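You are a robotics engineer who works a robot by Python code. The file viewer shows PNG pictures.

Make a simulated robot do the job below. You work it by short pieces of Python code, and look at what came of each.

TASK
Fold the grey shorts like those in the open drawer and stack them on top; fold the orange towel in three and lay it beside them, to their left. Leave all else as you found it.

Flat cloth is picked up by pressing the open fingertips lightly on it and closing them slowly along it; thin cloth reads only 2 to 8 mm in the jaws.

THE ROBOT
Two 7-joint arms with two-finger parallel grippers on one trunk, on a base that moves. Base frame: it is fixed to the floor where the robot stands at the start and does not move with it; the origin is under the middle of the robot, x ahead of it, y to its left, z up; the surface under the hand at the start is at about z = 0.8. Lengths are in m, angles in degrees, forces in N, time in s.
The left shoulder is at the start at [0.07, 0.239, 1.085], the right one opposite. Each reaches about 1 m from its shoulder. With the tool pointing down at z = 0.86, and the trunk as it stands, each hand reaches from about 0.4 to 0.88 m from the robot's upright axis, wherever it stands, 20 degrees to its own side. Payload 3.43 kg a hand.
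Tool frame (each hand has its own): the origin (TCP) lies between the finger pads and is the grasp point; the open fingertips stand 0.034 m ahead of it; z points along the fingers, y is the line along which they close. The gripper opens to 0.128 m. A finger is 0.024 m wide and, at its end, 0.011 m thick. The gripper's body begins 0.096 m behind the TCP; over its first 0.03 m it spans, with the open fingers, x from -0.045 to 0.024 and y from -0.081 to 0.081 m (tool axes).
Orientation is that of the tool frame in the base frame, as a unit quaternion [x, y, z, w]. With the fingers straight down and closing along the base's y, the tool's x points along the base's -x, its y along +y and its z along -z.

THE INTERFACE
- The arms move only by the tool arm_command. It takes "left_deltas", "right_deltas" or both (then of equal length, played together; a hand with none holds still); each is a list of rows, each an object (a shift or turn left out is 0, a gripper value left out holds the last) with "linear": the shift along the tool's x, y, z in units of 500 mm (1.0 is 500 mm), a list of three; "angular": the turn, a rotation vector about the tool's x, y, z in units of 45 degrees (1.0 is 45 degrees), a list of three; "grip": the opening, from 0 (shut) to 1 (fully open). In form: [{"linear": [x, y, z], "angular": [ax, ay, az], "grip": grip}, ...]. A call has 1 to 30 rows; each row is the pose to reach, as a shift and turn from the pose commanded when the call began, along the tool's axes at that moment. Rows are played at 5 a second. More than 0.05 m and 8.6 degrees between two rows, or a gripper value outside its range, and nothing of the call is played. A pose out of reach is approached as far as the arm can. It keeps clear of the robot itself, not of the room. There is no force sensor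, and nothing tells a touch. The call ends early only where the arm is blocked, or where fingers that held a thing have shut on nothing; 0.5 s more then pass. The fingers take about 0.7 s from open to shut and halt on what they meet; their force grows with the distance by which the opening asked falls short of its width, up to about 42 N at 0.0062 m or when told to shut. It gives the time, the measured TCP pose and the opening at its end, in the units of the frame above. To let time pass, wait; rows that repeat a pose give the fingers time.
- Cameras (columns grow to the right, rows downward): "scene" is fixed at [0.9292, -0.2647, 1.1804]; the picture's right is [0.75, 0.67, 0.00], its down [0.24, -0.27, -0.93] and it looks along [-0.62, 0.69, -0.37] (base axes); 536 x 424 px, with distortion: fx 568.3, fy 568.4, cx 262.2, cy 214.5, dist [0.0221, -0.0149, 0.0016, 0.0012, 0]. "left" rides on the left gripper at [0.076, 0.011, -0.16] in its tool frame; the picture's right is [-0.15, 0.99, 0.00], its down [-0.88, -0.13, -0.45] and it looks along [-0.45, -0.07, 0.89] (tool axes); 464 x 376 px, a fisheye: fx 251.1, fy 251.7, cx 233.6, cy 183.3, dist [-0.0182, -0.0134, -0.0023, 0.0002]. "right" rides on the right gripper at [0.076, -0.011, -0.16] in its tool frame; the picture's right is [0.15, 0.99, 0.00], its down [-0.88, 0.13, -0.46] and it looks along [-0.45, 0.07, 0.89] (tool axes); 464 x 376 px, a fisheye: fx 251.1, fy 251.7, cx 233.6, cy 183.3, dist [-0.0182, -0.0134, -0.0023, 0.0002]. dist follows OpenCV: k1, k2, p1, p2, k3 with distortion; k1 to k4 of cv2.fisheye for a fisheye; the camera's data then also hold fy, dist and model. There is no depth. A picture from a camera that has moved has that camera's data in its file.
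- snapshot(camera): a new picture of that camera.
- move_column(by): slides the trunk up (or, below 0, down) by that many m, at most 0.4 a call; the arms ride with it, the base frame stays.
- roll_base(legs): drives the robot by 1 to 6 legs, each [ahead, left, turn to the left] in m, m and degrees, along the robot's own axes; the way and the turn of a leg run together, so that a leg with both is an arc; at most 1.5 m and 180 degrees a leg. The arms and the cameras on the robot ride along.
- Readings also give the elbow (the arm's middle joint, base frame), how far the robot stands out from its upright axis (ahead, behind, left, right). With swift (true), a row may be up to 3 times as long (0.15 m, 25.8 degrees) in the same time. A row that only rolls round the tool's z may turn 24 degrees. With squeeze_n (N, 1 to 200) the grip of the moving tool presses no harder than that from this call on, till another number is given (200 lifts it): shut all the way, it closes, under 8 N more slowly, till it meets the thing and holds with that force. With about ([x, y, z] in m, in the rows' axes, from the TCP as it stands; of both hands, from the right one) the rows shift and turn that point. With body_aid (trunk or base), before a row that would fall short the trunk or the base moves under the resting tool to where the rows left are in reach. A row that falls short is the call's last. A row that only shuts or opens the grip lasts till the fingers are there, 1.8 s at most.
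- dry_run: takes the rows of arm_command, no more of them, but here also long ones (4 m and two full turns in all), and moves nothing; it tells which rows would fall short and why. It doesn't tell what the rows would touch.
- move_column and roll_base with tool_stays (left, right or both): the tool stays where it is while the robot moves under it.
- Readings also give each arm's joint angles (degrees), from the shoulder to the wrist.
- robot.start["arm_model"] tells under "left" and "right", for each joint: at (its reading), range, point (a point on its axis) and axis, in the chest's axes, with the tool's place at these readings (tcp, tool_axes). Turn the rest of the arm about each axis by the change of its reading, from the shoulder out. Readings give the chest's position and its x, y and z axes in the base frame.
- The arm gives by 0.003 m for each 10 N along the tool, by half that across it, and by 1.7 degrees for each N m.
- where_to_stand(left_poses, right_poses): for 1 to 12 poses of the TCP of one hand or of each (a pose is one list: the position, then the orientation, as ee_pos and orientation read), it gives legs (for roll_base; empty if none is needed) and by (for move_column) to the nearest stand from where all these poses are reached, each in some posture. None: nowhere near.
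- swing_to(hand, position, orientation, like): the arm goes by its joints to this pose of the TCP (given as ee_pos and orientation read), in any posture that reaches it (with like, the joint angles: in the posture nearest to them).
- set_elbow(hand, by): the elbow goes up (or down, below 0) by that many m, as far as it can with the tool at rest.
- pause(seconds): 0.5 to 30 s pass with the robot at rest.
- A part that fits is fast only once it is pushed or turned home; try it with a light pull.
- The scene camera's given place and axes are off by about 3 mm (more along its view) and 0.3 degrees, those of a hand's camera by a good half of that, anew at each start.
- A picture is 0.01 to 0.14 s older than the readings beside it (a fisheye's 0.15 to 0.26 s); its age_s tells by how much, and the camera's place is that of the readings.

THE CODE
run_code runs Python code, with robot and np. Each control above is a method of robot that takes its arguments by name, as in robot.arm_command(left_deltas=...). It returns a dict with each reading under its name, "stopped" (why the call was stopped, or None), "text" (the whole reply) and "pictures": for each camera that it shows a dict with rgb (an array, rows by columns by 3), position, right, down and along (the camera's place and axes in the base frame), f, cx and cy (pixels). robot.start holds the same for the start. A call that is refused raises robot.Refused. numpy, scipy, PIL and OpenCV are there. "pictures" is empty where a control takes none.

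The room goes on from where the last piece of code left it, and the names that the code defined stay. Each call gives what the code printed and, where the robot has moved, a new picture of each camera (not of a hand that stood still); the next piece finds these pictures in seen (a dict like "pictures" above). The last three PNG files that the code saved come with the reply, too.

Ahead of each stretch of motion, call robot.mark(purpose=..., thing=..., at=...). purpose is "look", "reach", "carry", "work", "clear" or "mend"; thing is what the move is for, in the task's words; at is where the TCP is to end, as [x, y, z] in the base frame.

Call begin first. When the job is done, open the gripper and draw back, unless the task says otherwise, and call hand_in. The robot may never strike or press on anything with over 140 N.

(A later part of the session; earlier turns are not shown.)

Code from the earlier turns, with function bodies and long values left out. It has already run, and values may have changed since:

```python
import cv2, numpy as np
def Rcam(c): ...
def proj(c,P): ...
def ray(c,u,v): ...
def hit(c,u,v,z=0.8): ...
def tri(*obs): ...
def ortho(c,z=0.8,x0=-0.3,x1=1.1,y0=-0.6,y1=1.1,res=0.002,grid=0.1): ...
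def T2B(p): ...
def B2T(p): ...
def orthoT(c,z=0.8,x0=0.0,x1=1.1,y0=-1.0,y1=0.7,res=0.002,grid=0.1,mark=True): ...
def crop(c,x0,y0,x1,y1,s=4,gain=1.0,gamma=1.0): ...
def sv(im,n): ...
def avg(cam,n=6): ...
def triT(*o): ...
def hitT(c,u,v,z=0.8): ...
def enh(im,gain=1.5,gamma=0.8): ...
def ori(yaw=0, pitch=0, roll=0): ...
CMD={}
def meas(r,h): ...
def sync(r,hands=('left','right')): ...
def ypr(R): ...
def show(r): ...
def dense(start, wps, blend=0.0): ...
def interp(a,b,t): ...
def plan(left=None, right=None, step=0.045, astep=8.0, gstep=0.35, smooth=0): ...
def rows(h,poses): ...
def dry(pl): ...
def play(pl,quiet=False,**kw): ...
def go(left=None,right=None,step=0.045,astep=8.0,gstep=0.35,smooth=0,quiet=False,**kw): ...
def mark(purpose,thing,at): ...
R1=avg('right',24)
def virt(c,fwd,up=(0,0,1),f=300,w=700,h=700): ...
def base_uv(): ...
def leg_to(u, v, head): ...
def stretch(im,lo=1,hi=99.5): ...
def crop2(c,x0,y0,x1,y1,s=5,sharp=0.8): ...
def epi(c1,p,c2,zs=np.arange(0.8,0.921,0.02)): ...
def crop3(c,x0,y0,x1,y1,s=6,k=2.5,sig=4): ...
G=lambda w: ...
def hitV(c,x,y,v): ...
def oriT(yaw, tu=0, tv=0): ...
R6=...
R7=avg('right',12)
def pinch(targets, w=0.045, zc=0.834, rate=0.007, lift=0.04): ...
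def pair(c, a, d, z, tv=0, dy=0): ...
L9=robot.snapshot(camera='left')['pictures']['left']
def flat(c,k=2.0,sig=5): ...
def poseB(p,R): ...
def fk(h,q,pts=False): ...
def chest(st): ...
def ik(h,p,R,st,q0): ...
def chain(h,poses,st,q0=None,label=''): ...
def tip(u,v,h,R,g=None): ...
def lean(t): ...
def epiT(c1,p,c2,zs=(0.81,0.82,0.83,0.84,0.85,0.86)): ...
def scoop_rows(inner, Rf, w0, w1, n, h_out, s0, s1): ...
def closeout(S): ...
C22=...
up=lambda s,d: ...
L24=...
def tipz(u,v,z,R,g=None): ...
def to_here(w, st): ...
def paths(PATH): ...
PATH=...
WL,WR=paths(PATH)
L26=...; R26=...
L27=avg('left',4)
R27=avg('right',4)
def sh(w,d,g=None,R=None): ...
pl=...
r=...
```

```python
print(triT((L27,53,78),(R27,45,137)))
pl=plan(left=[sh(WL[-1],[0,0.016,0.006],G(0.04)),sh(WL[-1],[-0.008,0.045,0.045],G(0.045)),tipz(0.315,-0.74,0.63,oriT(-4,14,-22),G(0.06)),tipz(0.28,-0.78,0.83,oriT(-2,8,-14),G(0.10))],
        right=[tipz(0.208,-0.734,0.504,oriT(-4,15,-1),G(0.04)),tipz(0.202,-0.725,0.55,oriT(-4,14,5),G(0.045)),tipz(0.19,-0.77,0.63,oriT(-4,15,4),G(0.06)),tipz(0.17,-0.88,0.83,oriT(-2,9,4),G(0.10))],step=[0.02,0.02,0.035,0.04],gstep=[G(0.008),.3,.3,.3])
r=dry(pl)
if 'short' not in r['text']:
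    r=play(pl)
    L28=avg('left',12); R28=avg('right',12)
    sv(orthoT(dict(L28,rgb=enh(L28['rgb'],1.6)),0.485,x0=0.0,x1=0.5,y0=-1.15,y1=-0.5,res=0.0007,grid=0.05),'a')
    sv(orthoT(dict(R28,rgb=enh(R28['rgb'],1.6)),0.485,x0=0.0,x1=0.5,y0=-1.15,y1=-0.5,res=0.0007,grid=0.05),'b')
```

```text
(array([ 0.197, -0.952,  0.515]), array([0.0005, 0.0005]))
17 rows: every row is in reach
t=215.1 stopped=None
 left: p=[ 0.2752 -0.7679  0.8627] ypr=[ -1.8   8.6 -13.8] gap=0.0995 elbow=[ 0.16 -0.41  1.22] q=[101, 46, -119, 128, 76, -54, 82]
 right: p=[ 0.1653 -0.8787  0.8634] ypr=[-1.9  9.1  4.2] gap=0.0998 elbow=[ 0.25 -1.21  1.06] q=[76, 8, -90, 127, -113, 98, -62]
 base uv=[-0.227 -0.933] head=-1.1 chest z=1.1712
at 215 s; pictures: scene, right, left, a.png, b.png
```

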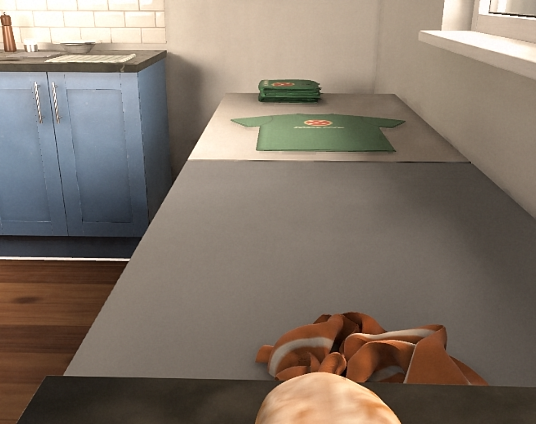

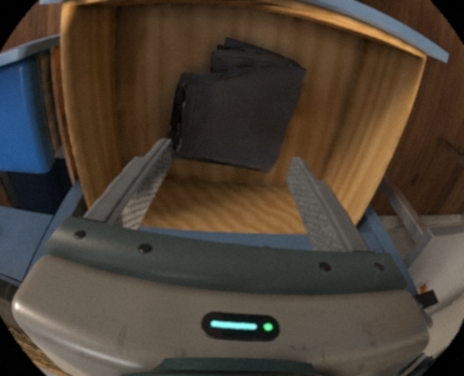

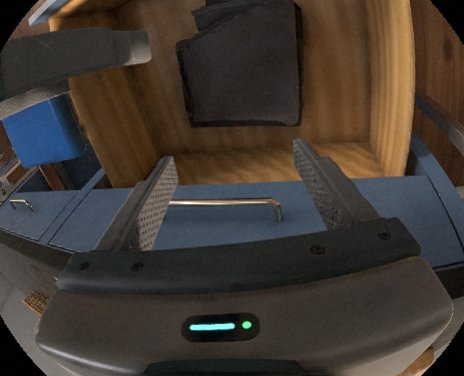

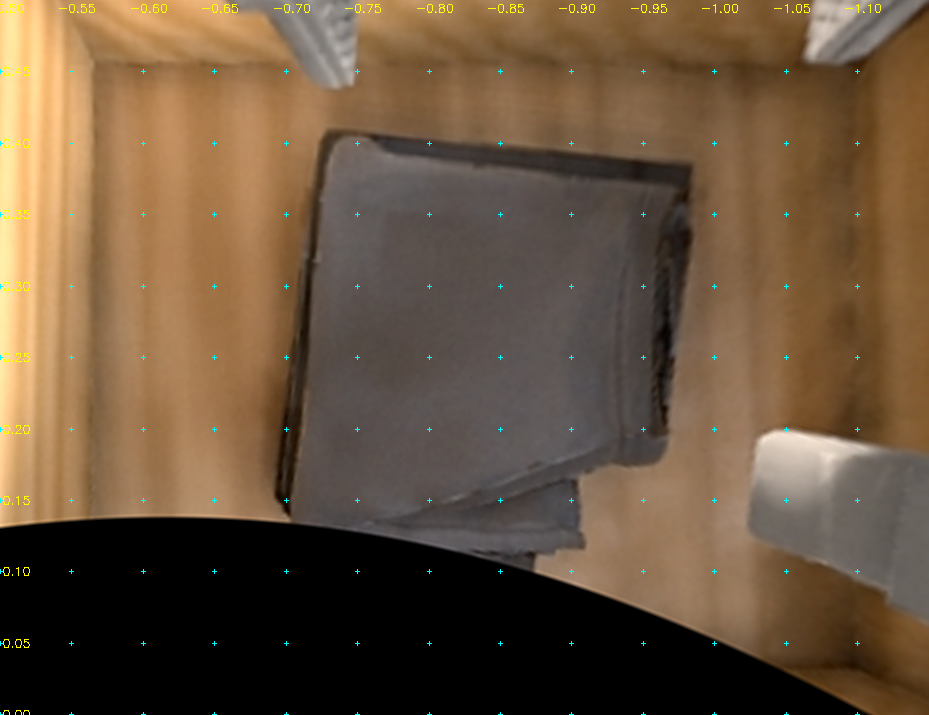

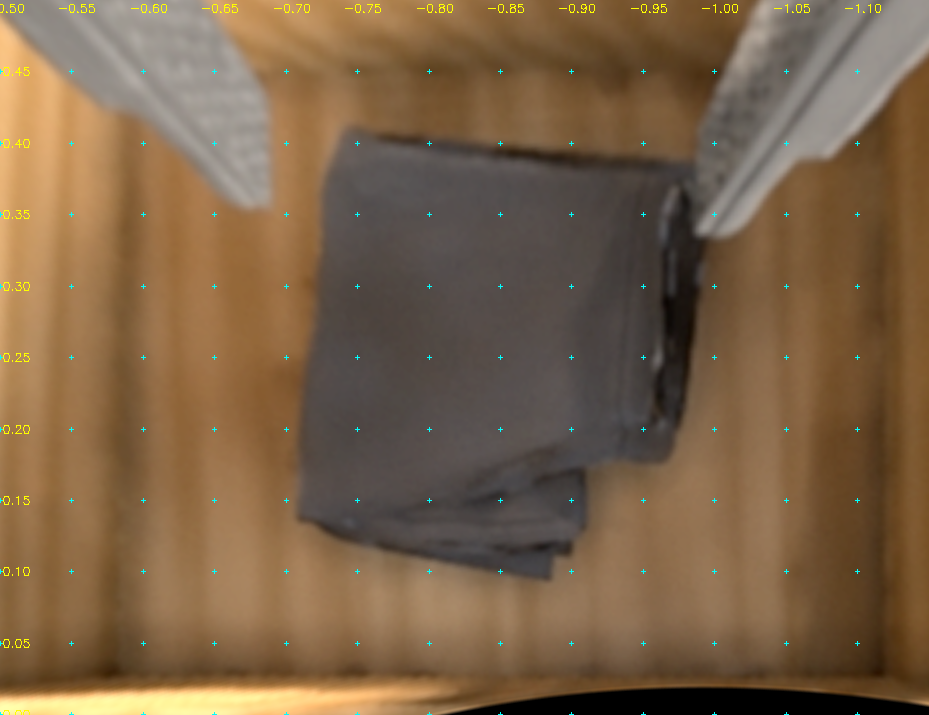

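```python
sv(np.hstack([crop2(R7,355,10,464,165,5),crop2(R6,45,65,154,220,5)]),'a')
sv(np.hstack([crop2(L24,75,85,160,200,7),crop2(L9,100,115,185,230,7)]),'b')
sv(crop2(C22,245,300,500,395,4),'c')
```

```text
at 215 s; pictures: a.png, b.png, c.png
```

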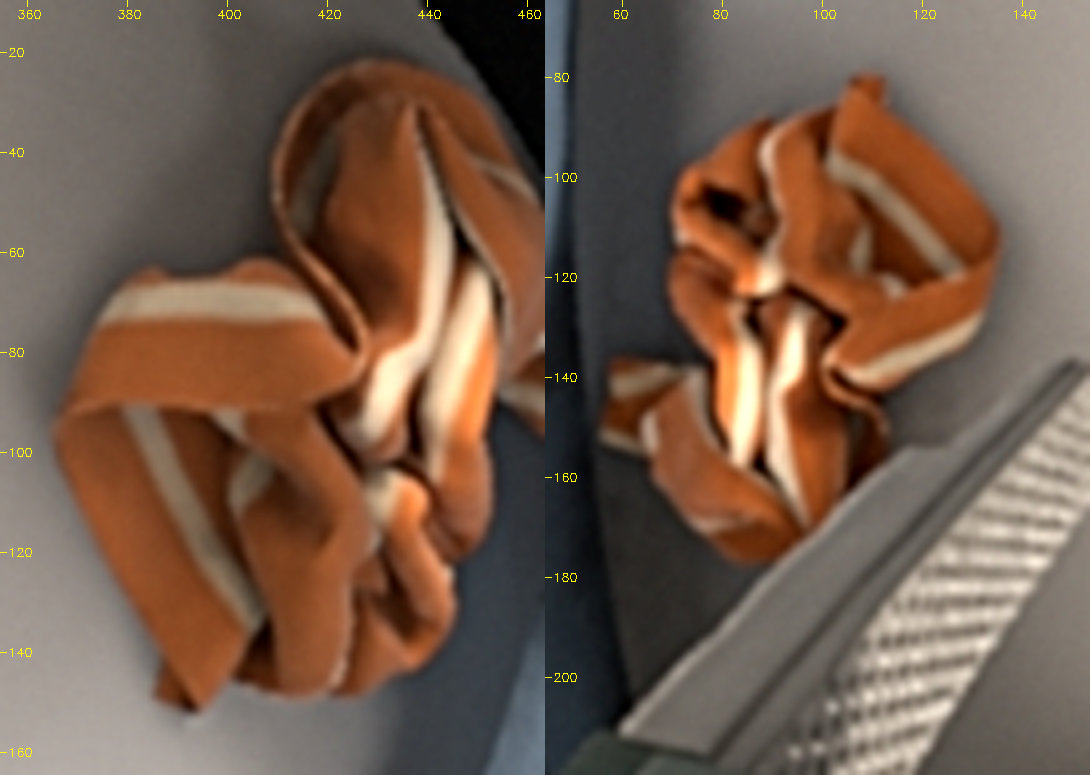

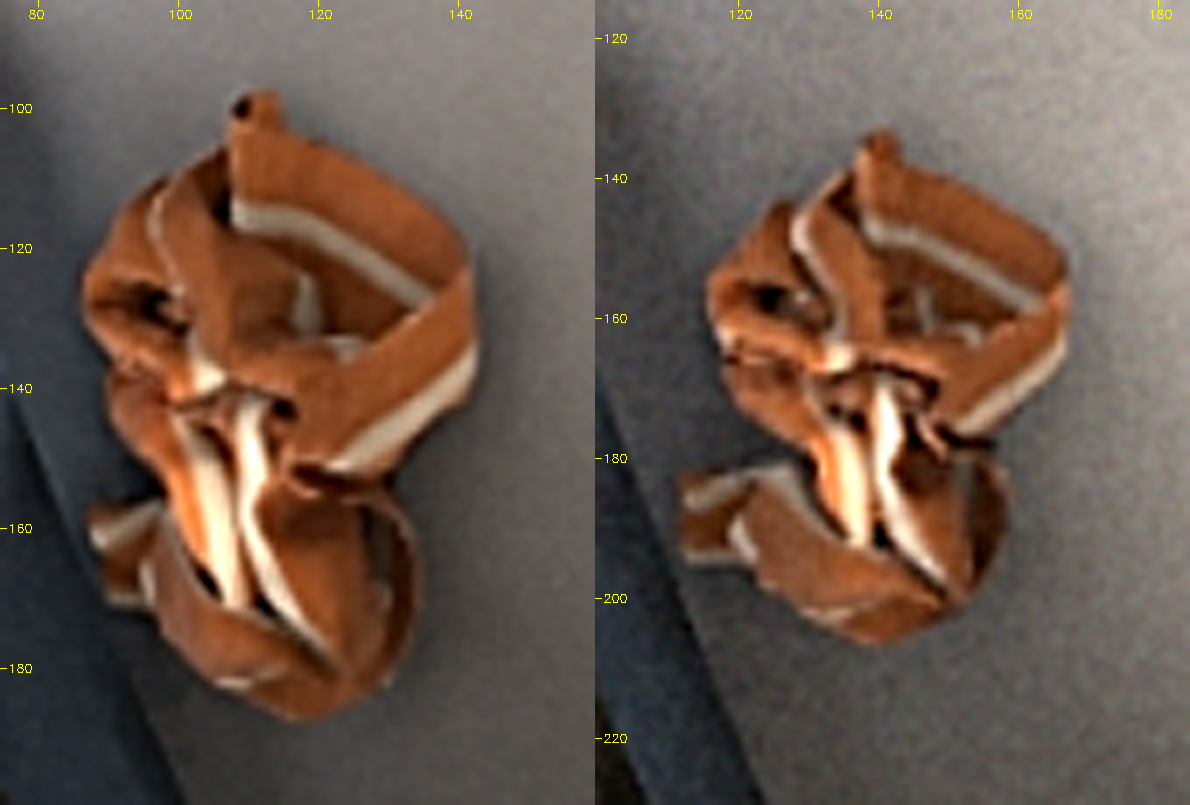

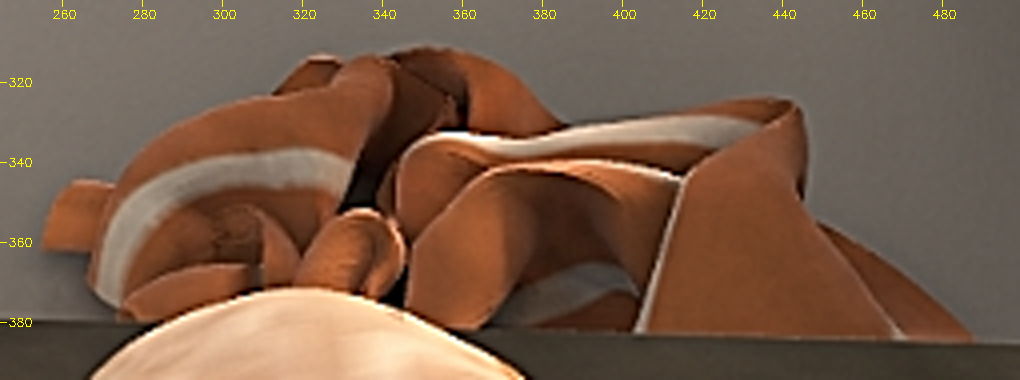

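```python
mark('reach','orange towel',[0.66,-0.33,1.03])
(u0,v0),h0=base_uv()
pl=plan(left=[([u0+0.52,v0+0.12,1.08],ori(h0),1.0)],right=[([u0+0.50,v0-0.16,1.08],ori(h0),1.0)])
r=dry(pl)
if 'short' not in r['text']:
    r=play(pl,quiet=True)
    l1=leg_to(-0.21,-0.36,0)
    r=robot.roll_base(legs=[l1,[0.17,0.21,0]]); sync(r); show(r)
    pl=plan(left=[([0.63,-0.13,1.03],ori(0,0,-8))],right=[([0.68,-0.34,1.04],ori(0))])
    r=dry(pl)
    if 'short' not in r['text']:
        r=play(pl)
        L30=avg('left',12); R30=avg('right',12); C30=avg('scene',6)
        sv(crop2(L30,60,50,240,230,5),'a'); sv(crop2(R30,160,0,340,200,5),'b')
```

```text
8 rows: every row is in reach
t=223.0 stopped=None
 left: p=[ 0.4794 -0.0114  1.0802] ypr=[ 0.1  0.1 -0. ] gap=0.1274 elbow=[0.35 0.3  1.36] q=[122, 33, -108, 113, 114, -80, 74]
 right: p=[ 0.4657 -0.2916  1.0806] ypr=[0.  0.3 0. ] gap=0.1278 elbow=[ 0.38 -0.61  1.25] q=[101, 37, -80, 117, -75, 101, -98]
 base uv=[-0.041 -0.142] head=0.3 chest z=1.1718
5 rows: every row is in reach
t=225.6 stopped=None
 left: p=[ 0.6303 -0.1281  1.0299] ypr=[-0.1  0.1 -7.9] gap=0.1274 elbow=[0.43 0.18 1.3 ] q=[109, 15, -106, 80, 114, -76, 59]
 right: p=[ 0.68   -0.3384  1.0407] ypr=[ 0. -0.  0.] gap=0.1278 elbow=[ 0.42 -0.55  1.22] q=[97, 28, -85, 73, -87, 100, -134]
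 base uv=[-0.041 -0.142] head=0.3 chest z=1.1717
at 226 s; pictures: scene, right, left, a.png, b.png
```

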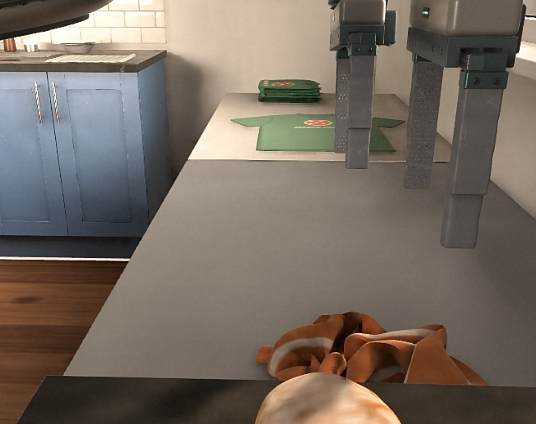

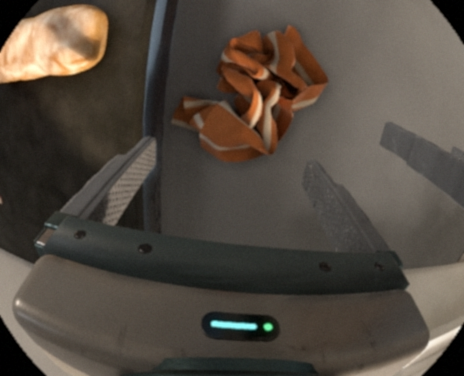

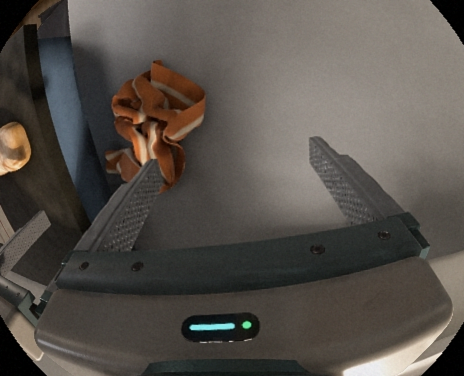

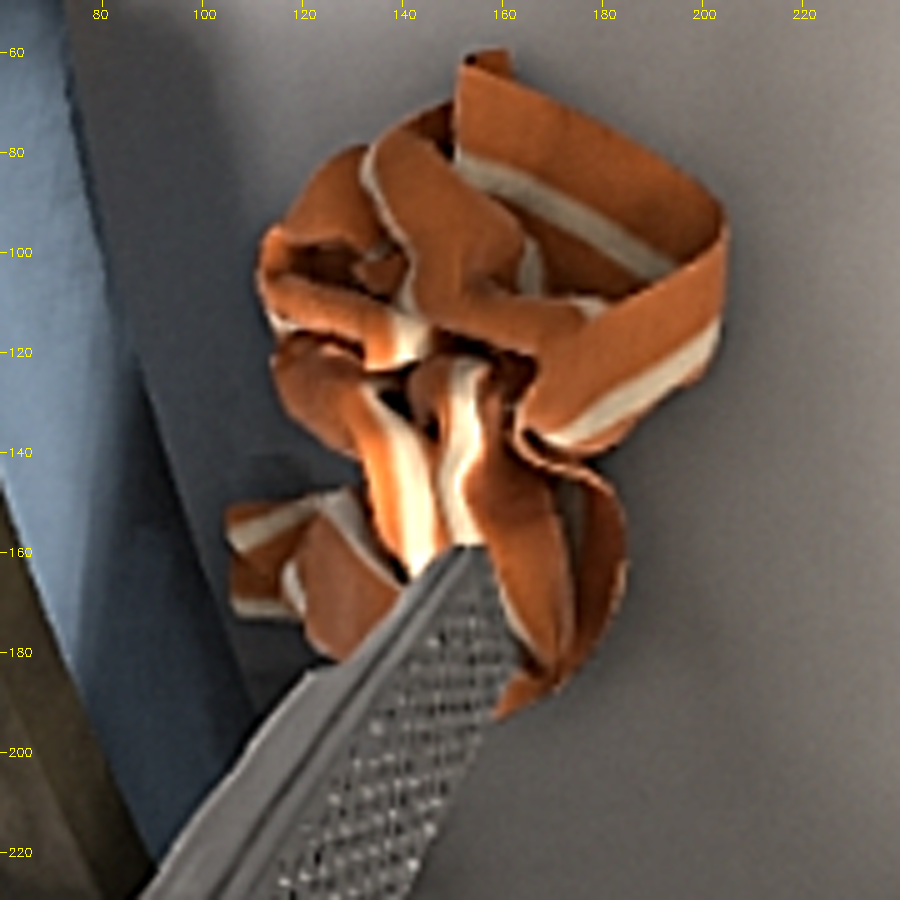

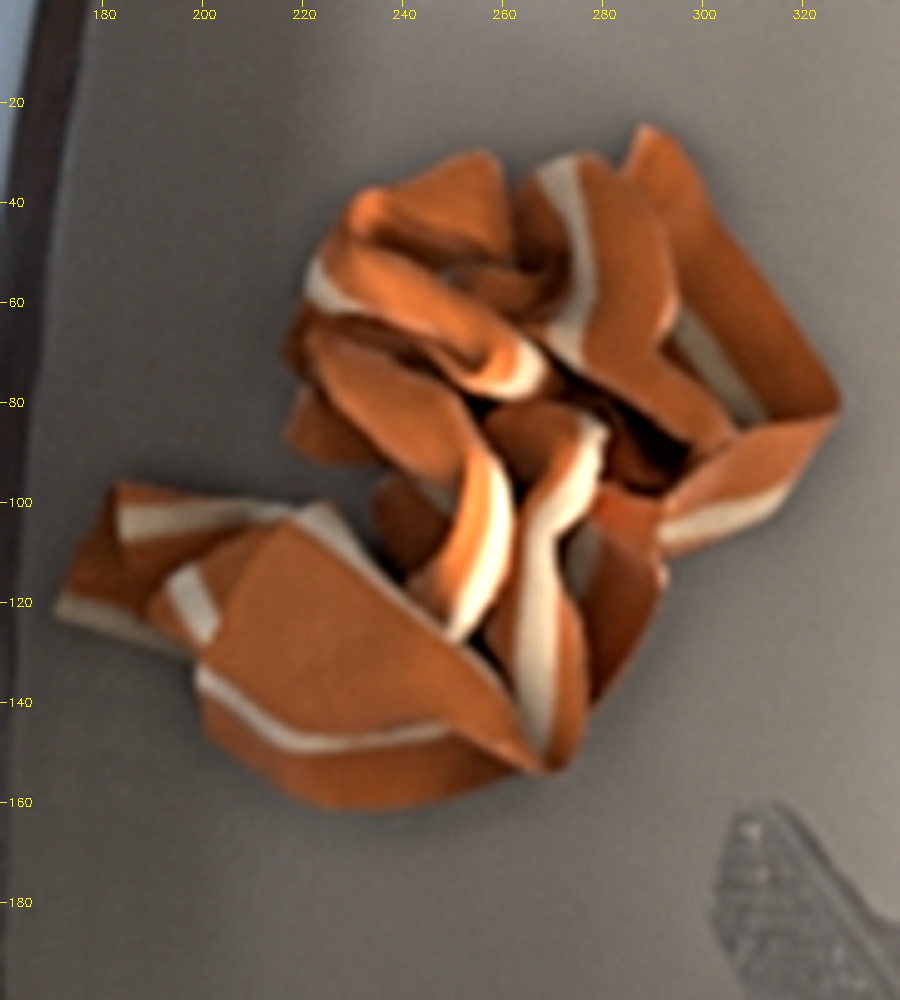

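```python
L30=avg('left',24); R30=avg('right',24)
print('corner2',triT((R30,216,105),(L30,123,151)))
print('stripe end 2',triT((R30,200,134),(L30,122,177)))
print('bend',triT((R30,266,153),(L30,170,186)),triT((R30,266,153),(C30,444,325)))
print('c1 fold top',triT((R30,289,25),(L30,152,63)),triT((L30,152,63),(R7,394,152)),triT((L30,152,63),(L24,107,103)))
print('c1 piece',triT((L30,160,60),(R7,386,148)),triT((L30,160,60),(L24,113,98)),triT((L30,160,60),(C30,262,345)))
print('edge apex',triT((R30,327,81),(L30,205,94)))
sv(orthoT(dict(R30,rgb=enh(R30['rgb'],1.6)),0.83,x0=0.46,x1=0.82,y0=-0.5,y1=-0.14,res=0.0004,grid=0.025),'a')
sv(np.hstack([crop2(L30,135,50,185,110,10,1.0),crop2(R30,270,15,320,75,10,1.0)]),'b')
sv(crop2(R30,165,85,285,170,8,1.5),'c')
```

```text
corner2 (array([ 0.668, -0.368,  0.819]), array([0.0033, 0.0033]))
stripe end 2 (array([ 0.717, -0.386,  0.824]), array([0.0027, 0.0027]))
bend (array([ 0.731, -0.281,  0.84 ]), array([0.001, 0.001])) (array([ 0.719, -0.285,  0.861]), array([0.0038, 0.0038]))
c1 fold top (array([ 0.526, -0.277,  0.808]), array([0.0003, 0.0003])) (array([ 0.524, -0.28 ,  0.799]), array([0.0023, 0.0023])) (array([ 0.528, -0.268,  0.826]), array([0.0006, 0.0006]))
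c1 piece (array([ 0.523, -0.271,  0.786]), array([0.001, 0.001])) (array([ 0.524, -0.264,  0.804]), array([0.0006, 0.0006])) (array([ 0.526, -0.259,  0.813]), array([0.0006, 0.0006]))
edge apex (array([ 0.598, -0.199,  0.805]), array([0.0035, 0.0035]))
at 226 s; pictures: a.png, b.png, c.png
```

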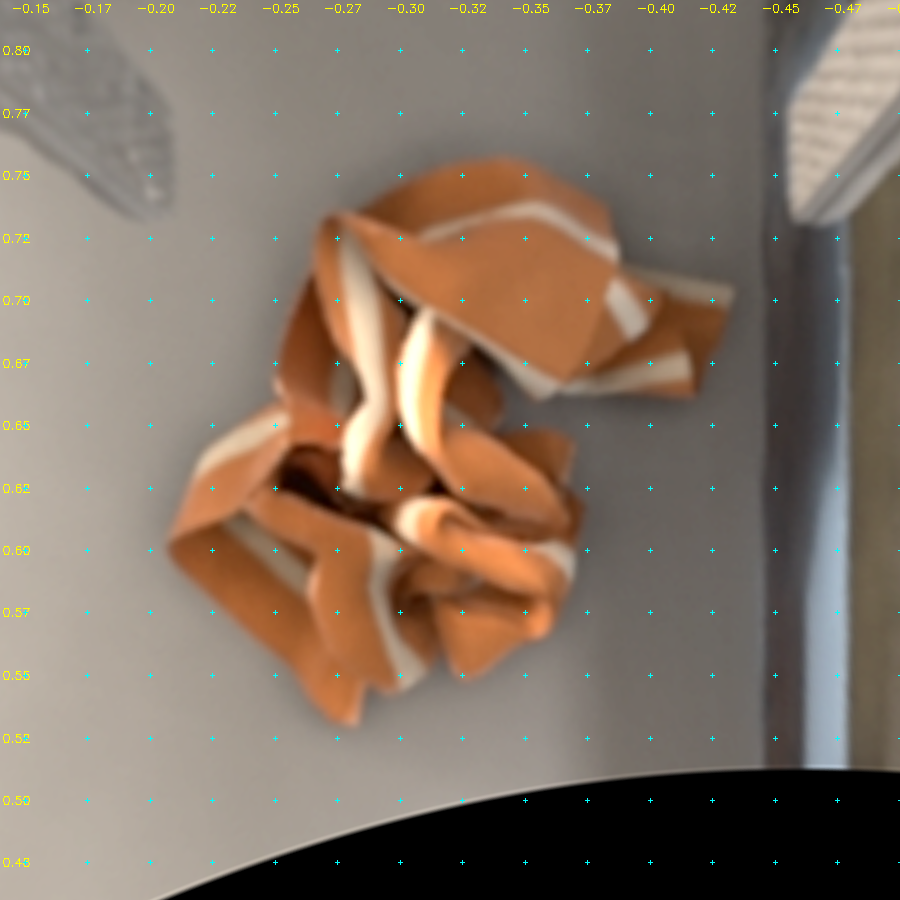

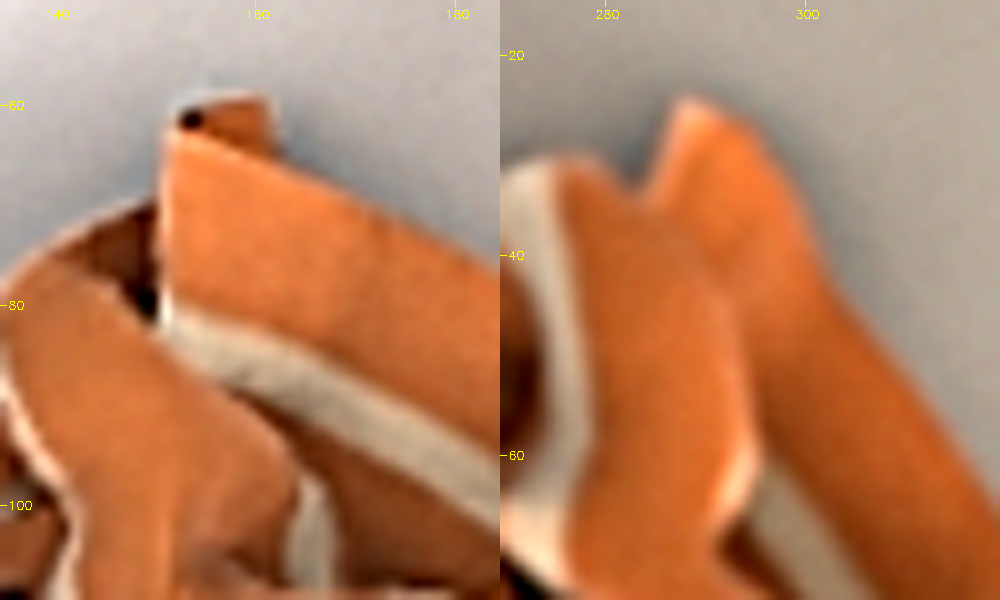

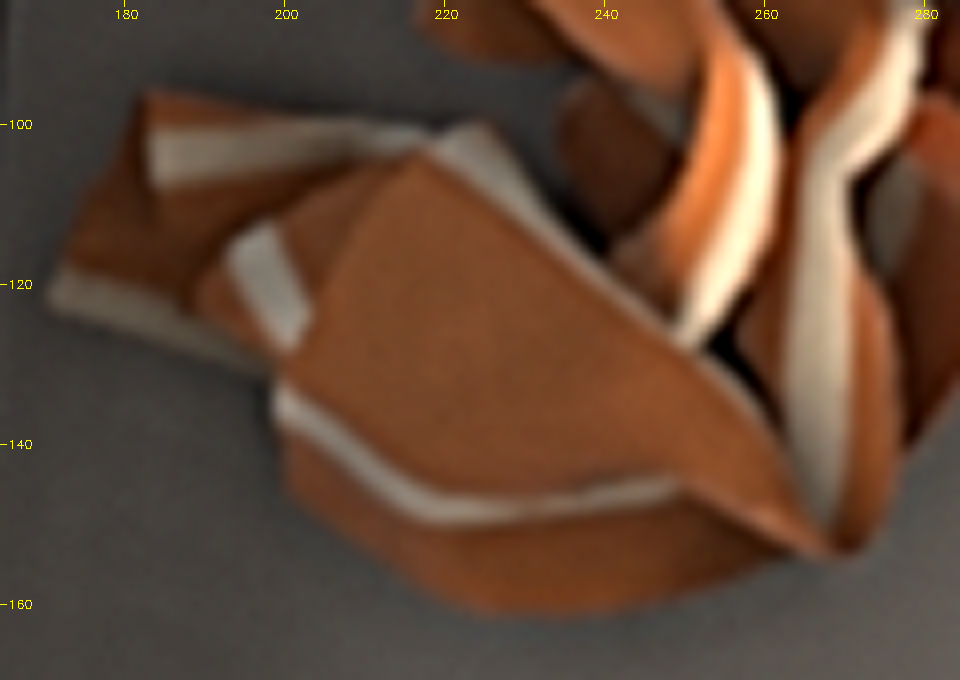

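```python
pl=plan(left=[([0.55,-0.19,0.96],ori(46,0,-10),G(0.05))],right=[([0.685,-0.35,0.935],ori(-123),G(0.045))],astep=8.4)
r=dry(pl)
if 'short' not in r['text']:
    mark('reach','orange towel',[0.685,-0.35,0.935]); r=play(pl)
    L31=avg('left',16); R31=avg('right',16)
    sv(crop2(L31,40,40,300,260,4),'a'); sv(crop2(R31,110,20,330,240,5),'b')
```

```text
15 rows: every row is in reach
t=229.3 stopped=None
 left: p=[ 0.5495 -0.188   0.9594] ypr=[45.9  0.1 -9.8] gap=0.0505 elbow=[0.43 0.14 1.32] q=[113, 10, -117, 99, 104, -58, 128]
 right: p=[ 0.6851 -0.349   0.9355] ypr=[-123.1   -0.    -0.3] gap=0.0448 elbow=[ 0.42 -0.56  1.16] q=[89, 29, -87, 74, -92, 92, -12]
 base uv=[-0.041 -0.142] head=0.3 chest z=1.1712
at 229 s; pictures: scene, right, left, a.png, b.png
```

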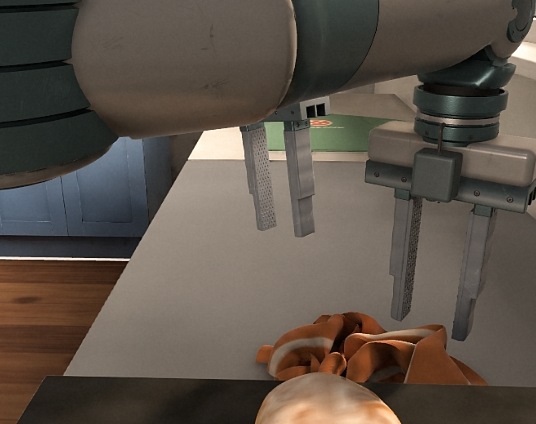

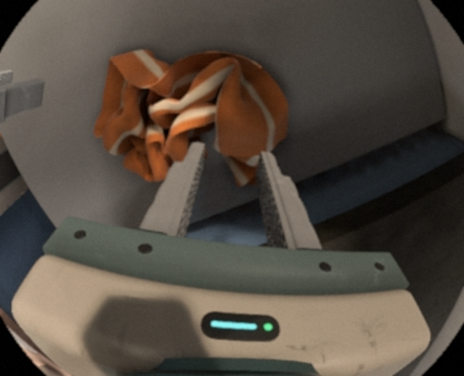

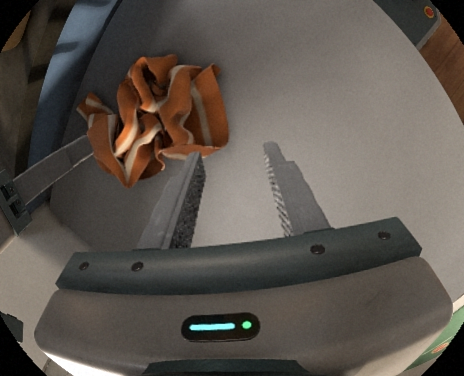

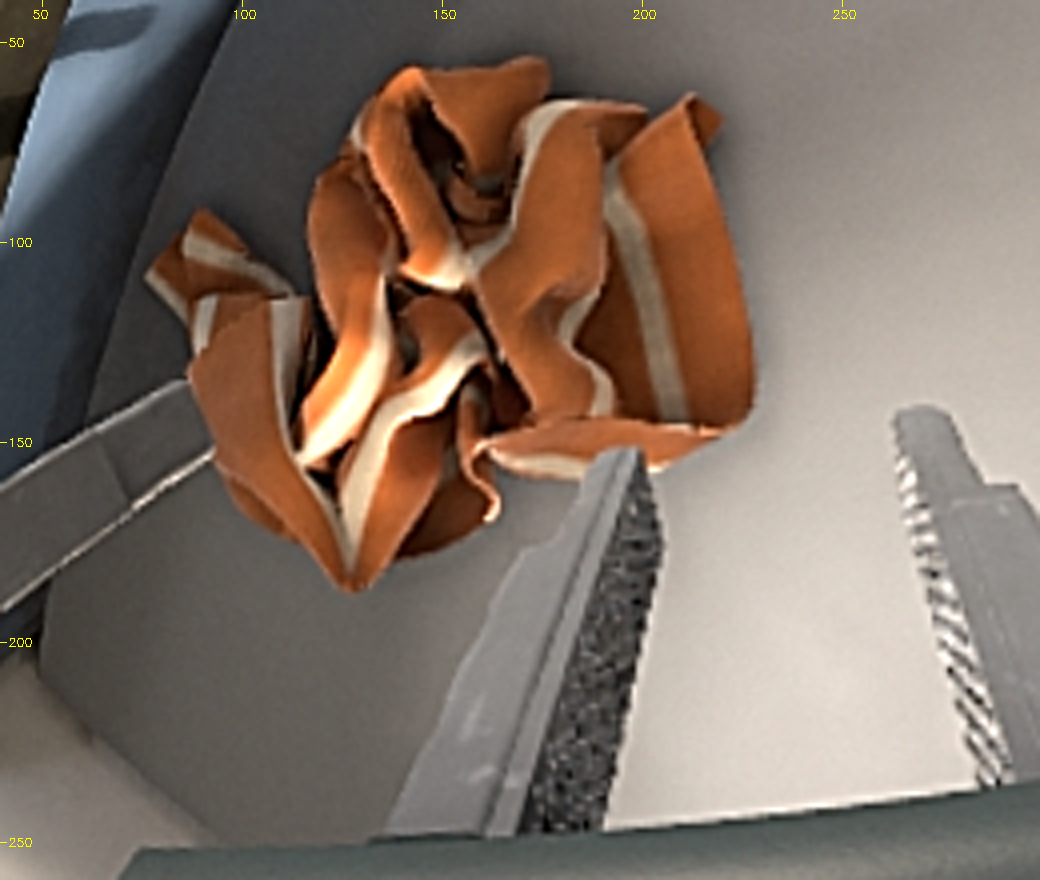

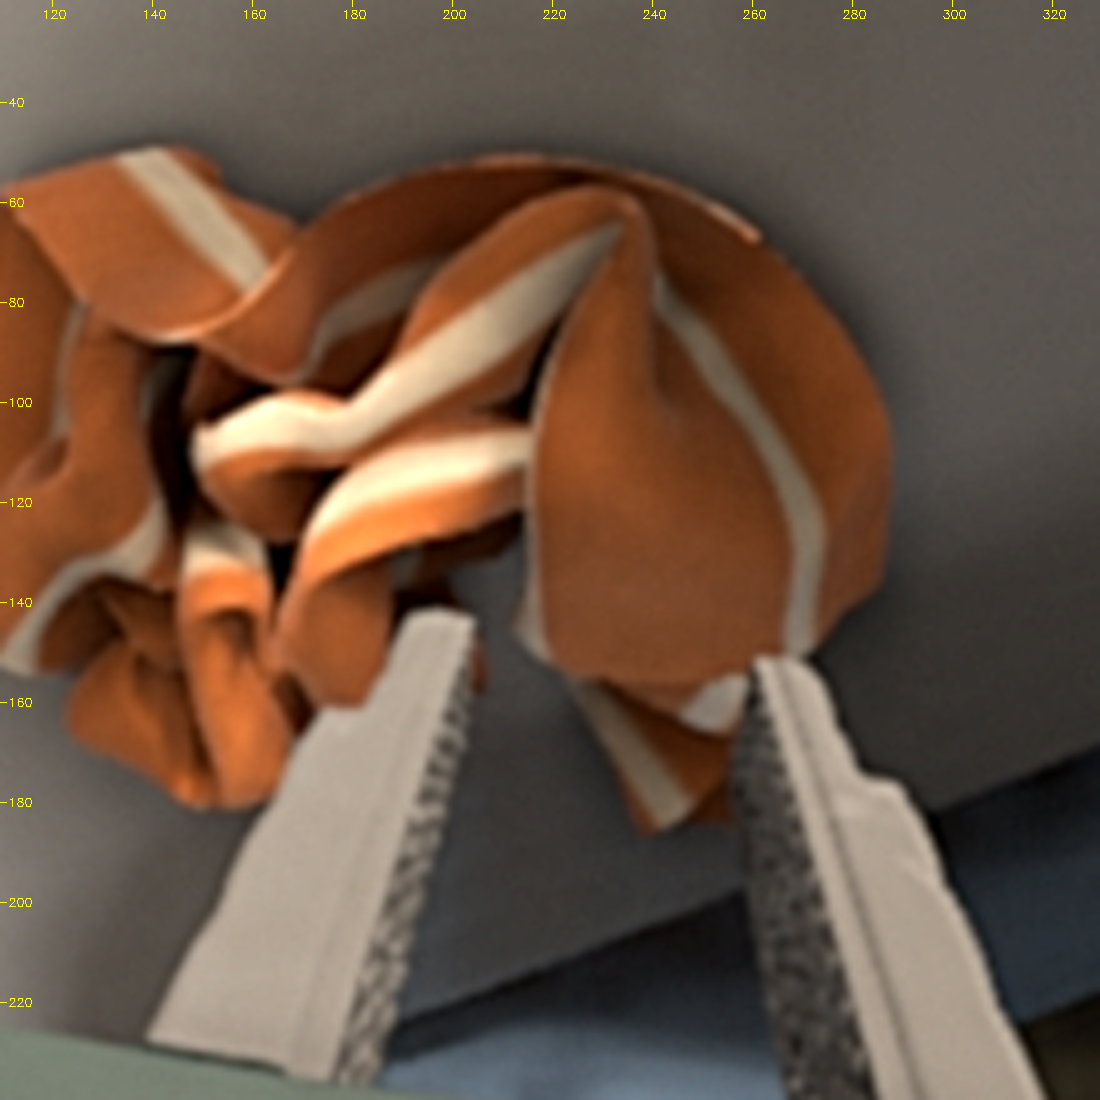

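```python
print('corner2',triT((R31,286,135),(R30,200,142)),triT((R31,286,135),(L30,123,179)))
print('stripe end',triT((R31,270,150),(R30,200,134)))
print('stripe bend',triT((R31,271,125),(R30,218,149)))
print('rim',triT((R31,287,107),(R30,222,160)))
print('c1 fold top',triT((L31,212,63),(L30,152,63),(R30,289,25)))
print('c1 corner',triT((L31,220,69),(L30,161,60)),triT((L31,220,69),(L30,161,60),(L24,113,98)))
print('c1 stripe end',triT((L31,192,80),(L30,151,80)))
print('apex',triT((L31,227,143),(L30,205,94)))
sv(orthoT(dict(R31,rgb=enh(R31['rgb'],1.4)),0.808,x0=0.62,x1=0.82,y0=-0.47,y1=-0.25,res=0.0003,grid=0.02),'a')
sv(orthoT(dict(L31,rgb=enh(L31['rgb'],1.4)),0.812,x0=0.47,x1=0.67,y0=-0.36,y1=-0.14,res=0.0003,grid=0.02),'b')
```

```text
corner2 (array([ 0.744, -0.387,  0.789]), array([0.0009, 0.0009])) (array([ 0.732, -0.387,  0.811]), array([0.0119, 0.0119]))
stripe end (array([ 0.718, -0.385,  0.826]), array([0.0017, 0.0017]))
stripe bend (array([ 0.73 , -0.352,  0.848]), array([0.003, 0.003]))
rim (array([ 0.754, -0.345,  0.831]), array([0.0022, 0.0022]))
c1 fold top (array([ 0.525, -0.277,  0.805]), array([0.0019, 0.0017, 0.0009]))
c1 corner (array([ 0.525, -0.265,  0.796]), array([0., 0.])) (array([ 0.524, -0.264,  0.802]), array([0.0008, 0.0016, 0.0011]))
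c1 stripe end (array([ 0.554, -0.283,  0.81 ]), array([0.0005, 0.0005]))
apex (array([ 0.594, -0.198,  0.81 ]), array([0.0001, 0.0001]))
at 229 s; pictures: a.png, b.png
```

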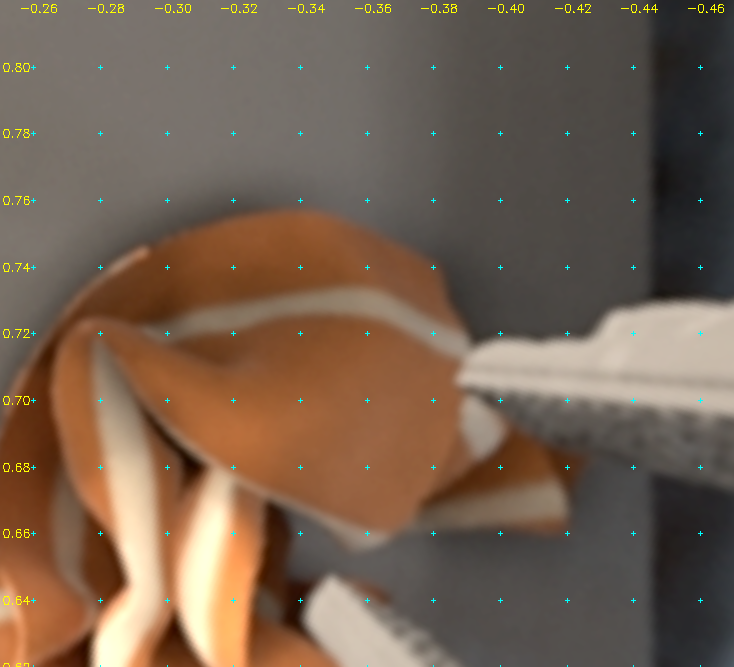

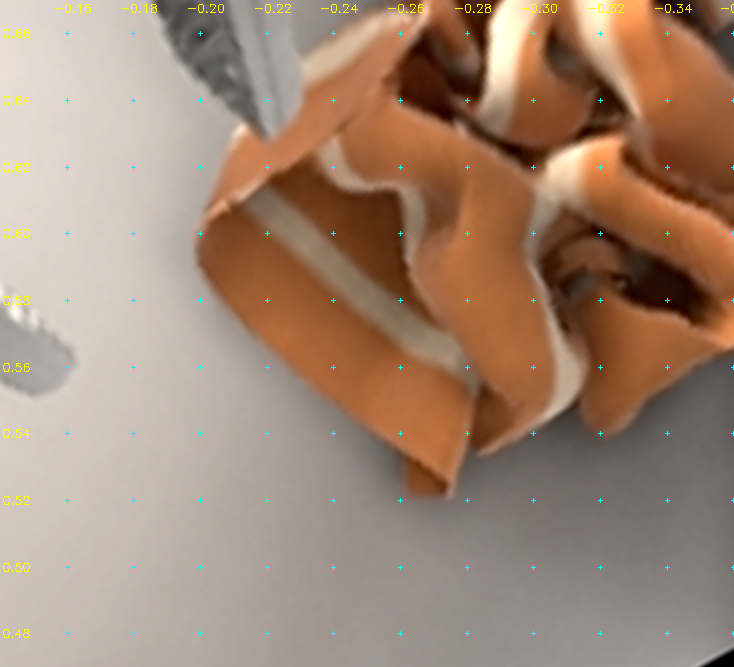

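```python
mark('reach','orange towel',[0.737,-0.361,0.833])
RL_=ori(53,0,-3); RR_=ori(-111,0,-3)
r=go(left=[([0.536,-0.258,0.885],RL_,G(0.036))],right=[([0.738,-0.361,0.895],RR_,G(0.036))],step=0.035,quiet=True)
r=pinch({'left':(0.537,-0.262,RL_),'right':(0.738,-0.361,RR_)},w=0.036,zc=0.8325,rate=0.008,lift=0.06)
L32=avg('left',6); R32=avg('right',6)
sv(crop2(L32,80,20,330,240,4),'a'); sv(crop2(R32,80,20,330,240,4),'b')
```

```text
contact dz {'left': np.float64(0.0036), 'right': np.float64(0.0045)}
t=240.1 stopped=None
 left: p=[ 0.5356 -0.2594  0.8924] ypr=[53.1 -0.2 -3. ] gap=0.0018 elbow=[0.44 0.05 1.28] q=[106, -3, -119, 87, 107, -60, 135]
 right: p=[ 0.7398 -0.3603  0.8923] ypr=[-111.1   -0.2   -3.3] gap=0.0023 elbow=[ 0.44 -0.51  1.14] q=[86, 22, -87, 52, -91, 90, -38]
 base uv=[-0.041 -0.142] head=0.3 chest z=1.1719
at 240 s; pictures: scene, right, left, a.png, b.png
```

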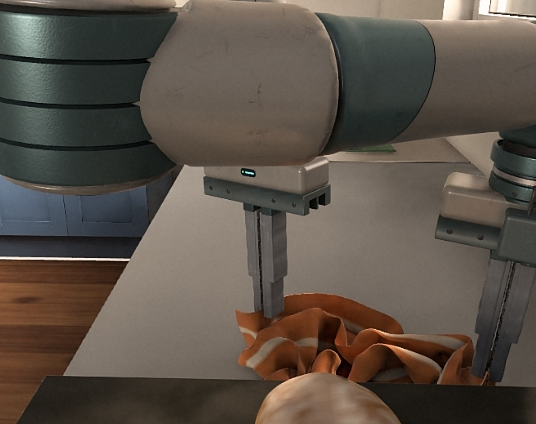

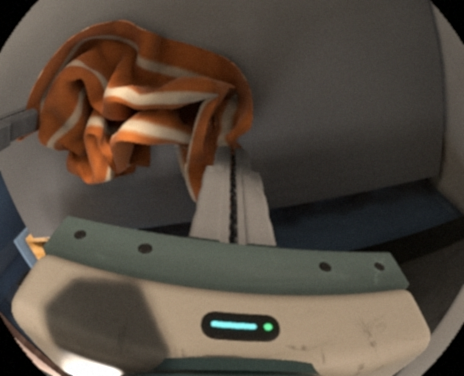

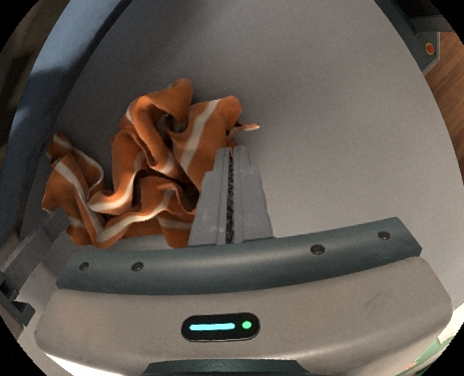

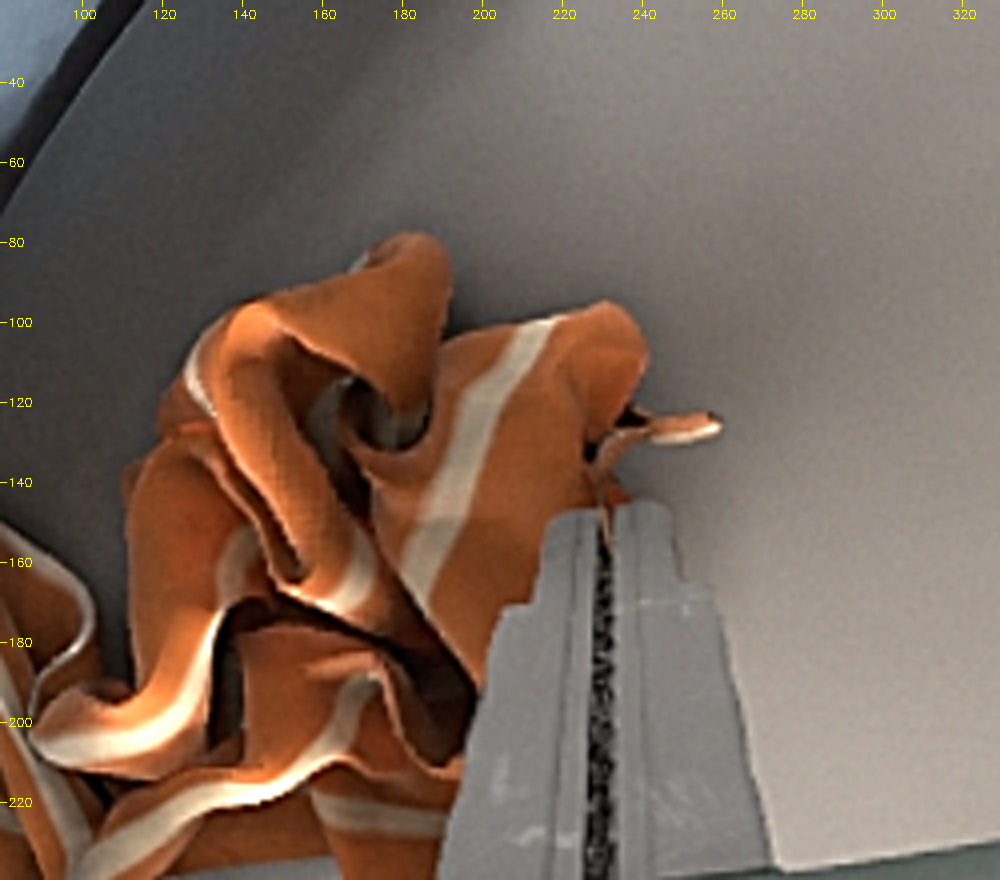

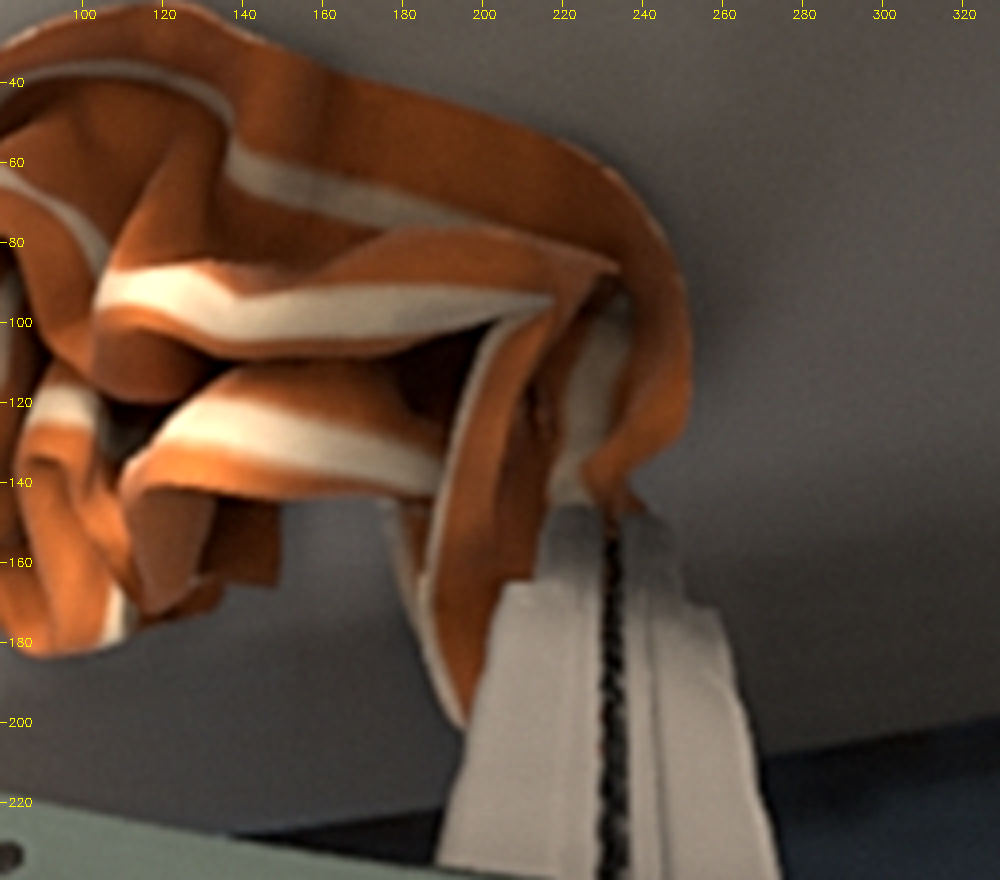

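```python
mark('work','orange towel',[0.60,0.10,1.22])
pl=plan(left=[([0.55,-0.13,1.02],ori(0)),([0.60,0.10,1.22],ori(-90))],right=[([0.69,-0.32,1.02],ori(-103)),([0.60,-0.23,1.22],ori(-90))],step=0.035,astep=8.4,smooth=1)
r=dry(pl)
if 'short' not in r['text']:
    r=play(pl)
    L33=avg('left',3); R33=avg('right',3); C33=avg('scene',3)
    sv(crop2(L33,120,0,340,240,3),'a'); sv(crop2(R33,120,0,340,240,3),'b')
```

```text
18 rows: every row is in reach
t=245.6 stopped=None
 left: p=[0.6004 0.1016 1.2196] ypr=[-89.9  -0.2   0.2] gap=0.0018 elbow=[0.35 0.31 1.36] q=[121, 34, -97, 79, 113, -105, -44]
 right: p=[ 0.6002 -0.2284  1.22  ] ypr=[-90.    0.1   0. ] gap=0.0023 elbow=[ 0.4  -0.49  1.37] q=[119, 19, -94, 74, -65, 103, -32]
 base uv=[-0.041 -0.142] head=0.3 chest z=1.1722
at 247 s; pictures: scene, right, left, a.png, b.png
```

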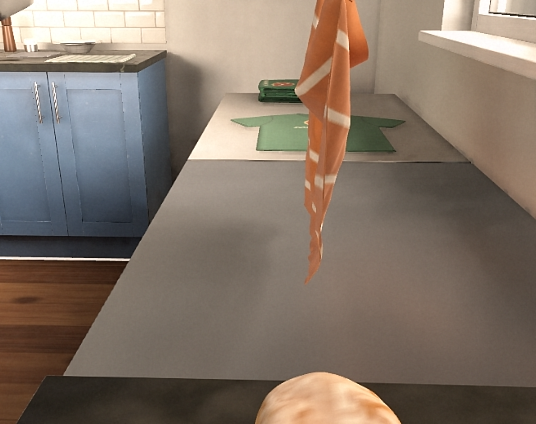

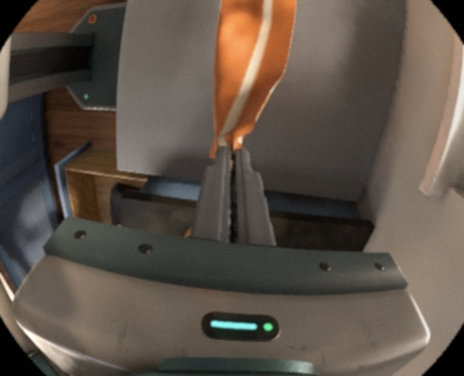

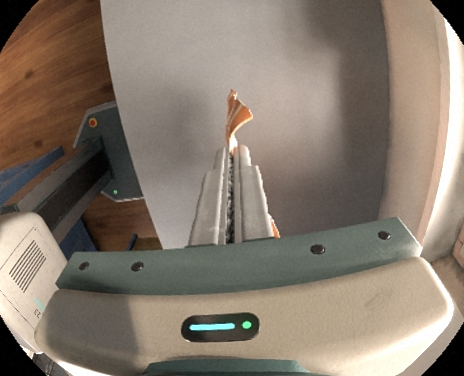

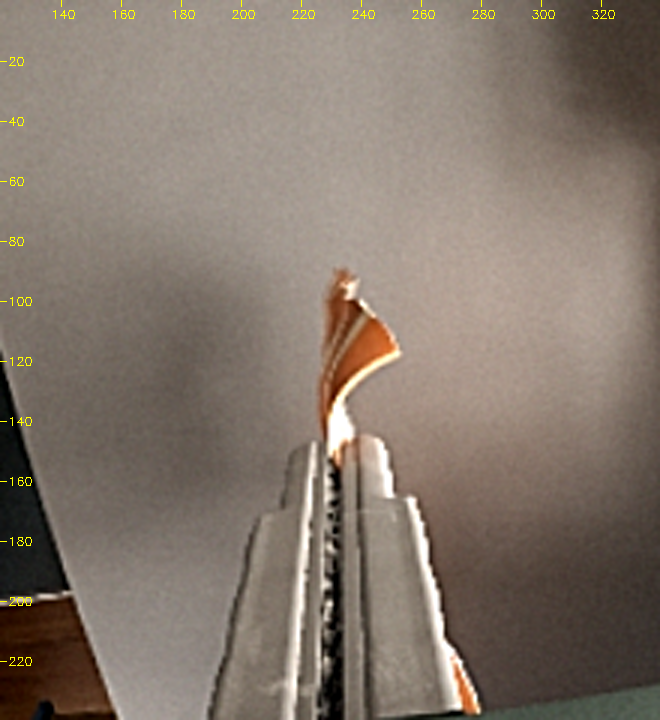

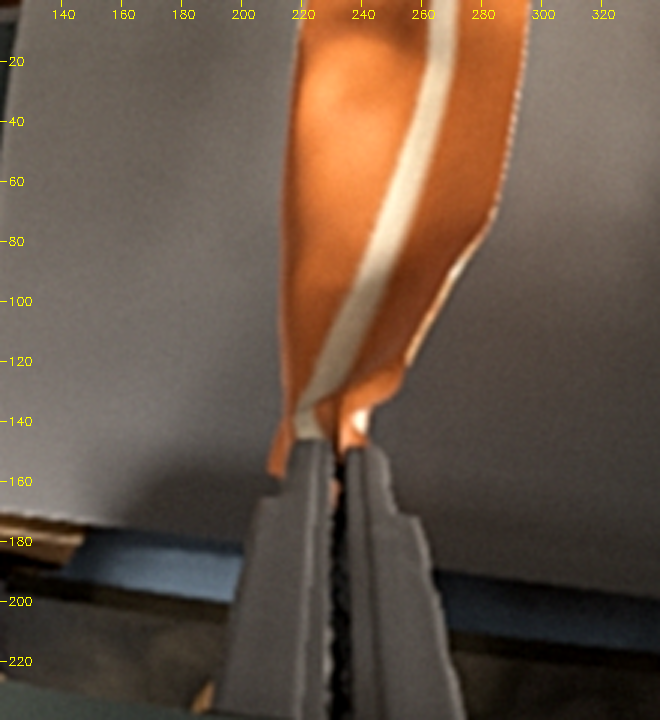

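```python
print(hitV(C33,305,287,-0.2),hitV(C33,368,55,-0.07))
r=go(left=[([0.60,0.125,1.20],)],right=[([0.60,-0.25,1.20],)],step=0.012)
C34=robot.snapshot(camera='scene')['pictures']['scene']; R34=robot.snapshot(camera='right')['pictures']['right']
sv(crop2(C34,250,0,420,330,3),'a'); sv(crop2(R34,120,0,340,240,3),'b')
```

```text
[ 0.575 -0.2    0.855] [ 0.65  -0.07   1.107]
t=247.9 stopped=None
 left: p=[0.6007 0.1269 1.2   ] ypr=[-89.9  -0.1   0.2] gap=0.0018 elbow=[0.34 0.33 1.34] q=[119, 38, -97, 81, 111, -104, -45]
 right: p=[ 0.6006 -0.2486  1.2   ] ypr=[-90.    0.1   0. ] gap=0.0023 elbow=[ 0.39 -0.51  1.36] q=[118, 22, -94, 78, -66, 101, -32]
 base uv=[-0.041 -0.142] head=0.3 chest z=1.1722
at 249 s; pictures: scene, right, left, a.png, b.png
```

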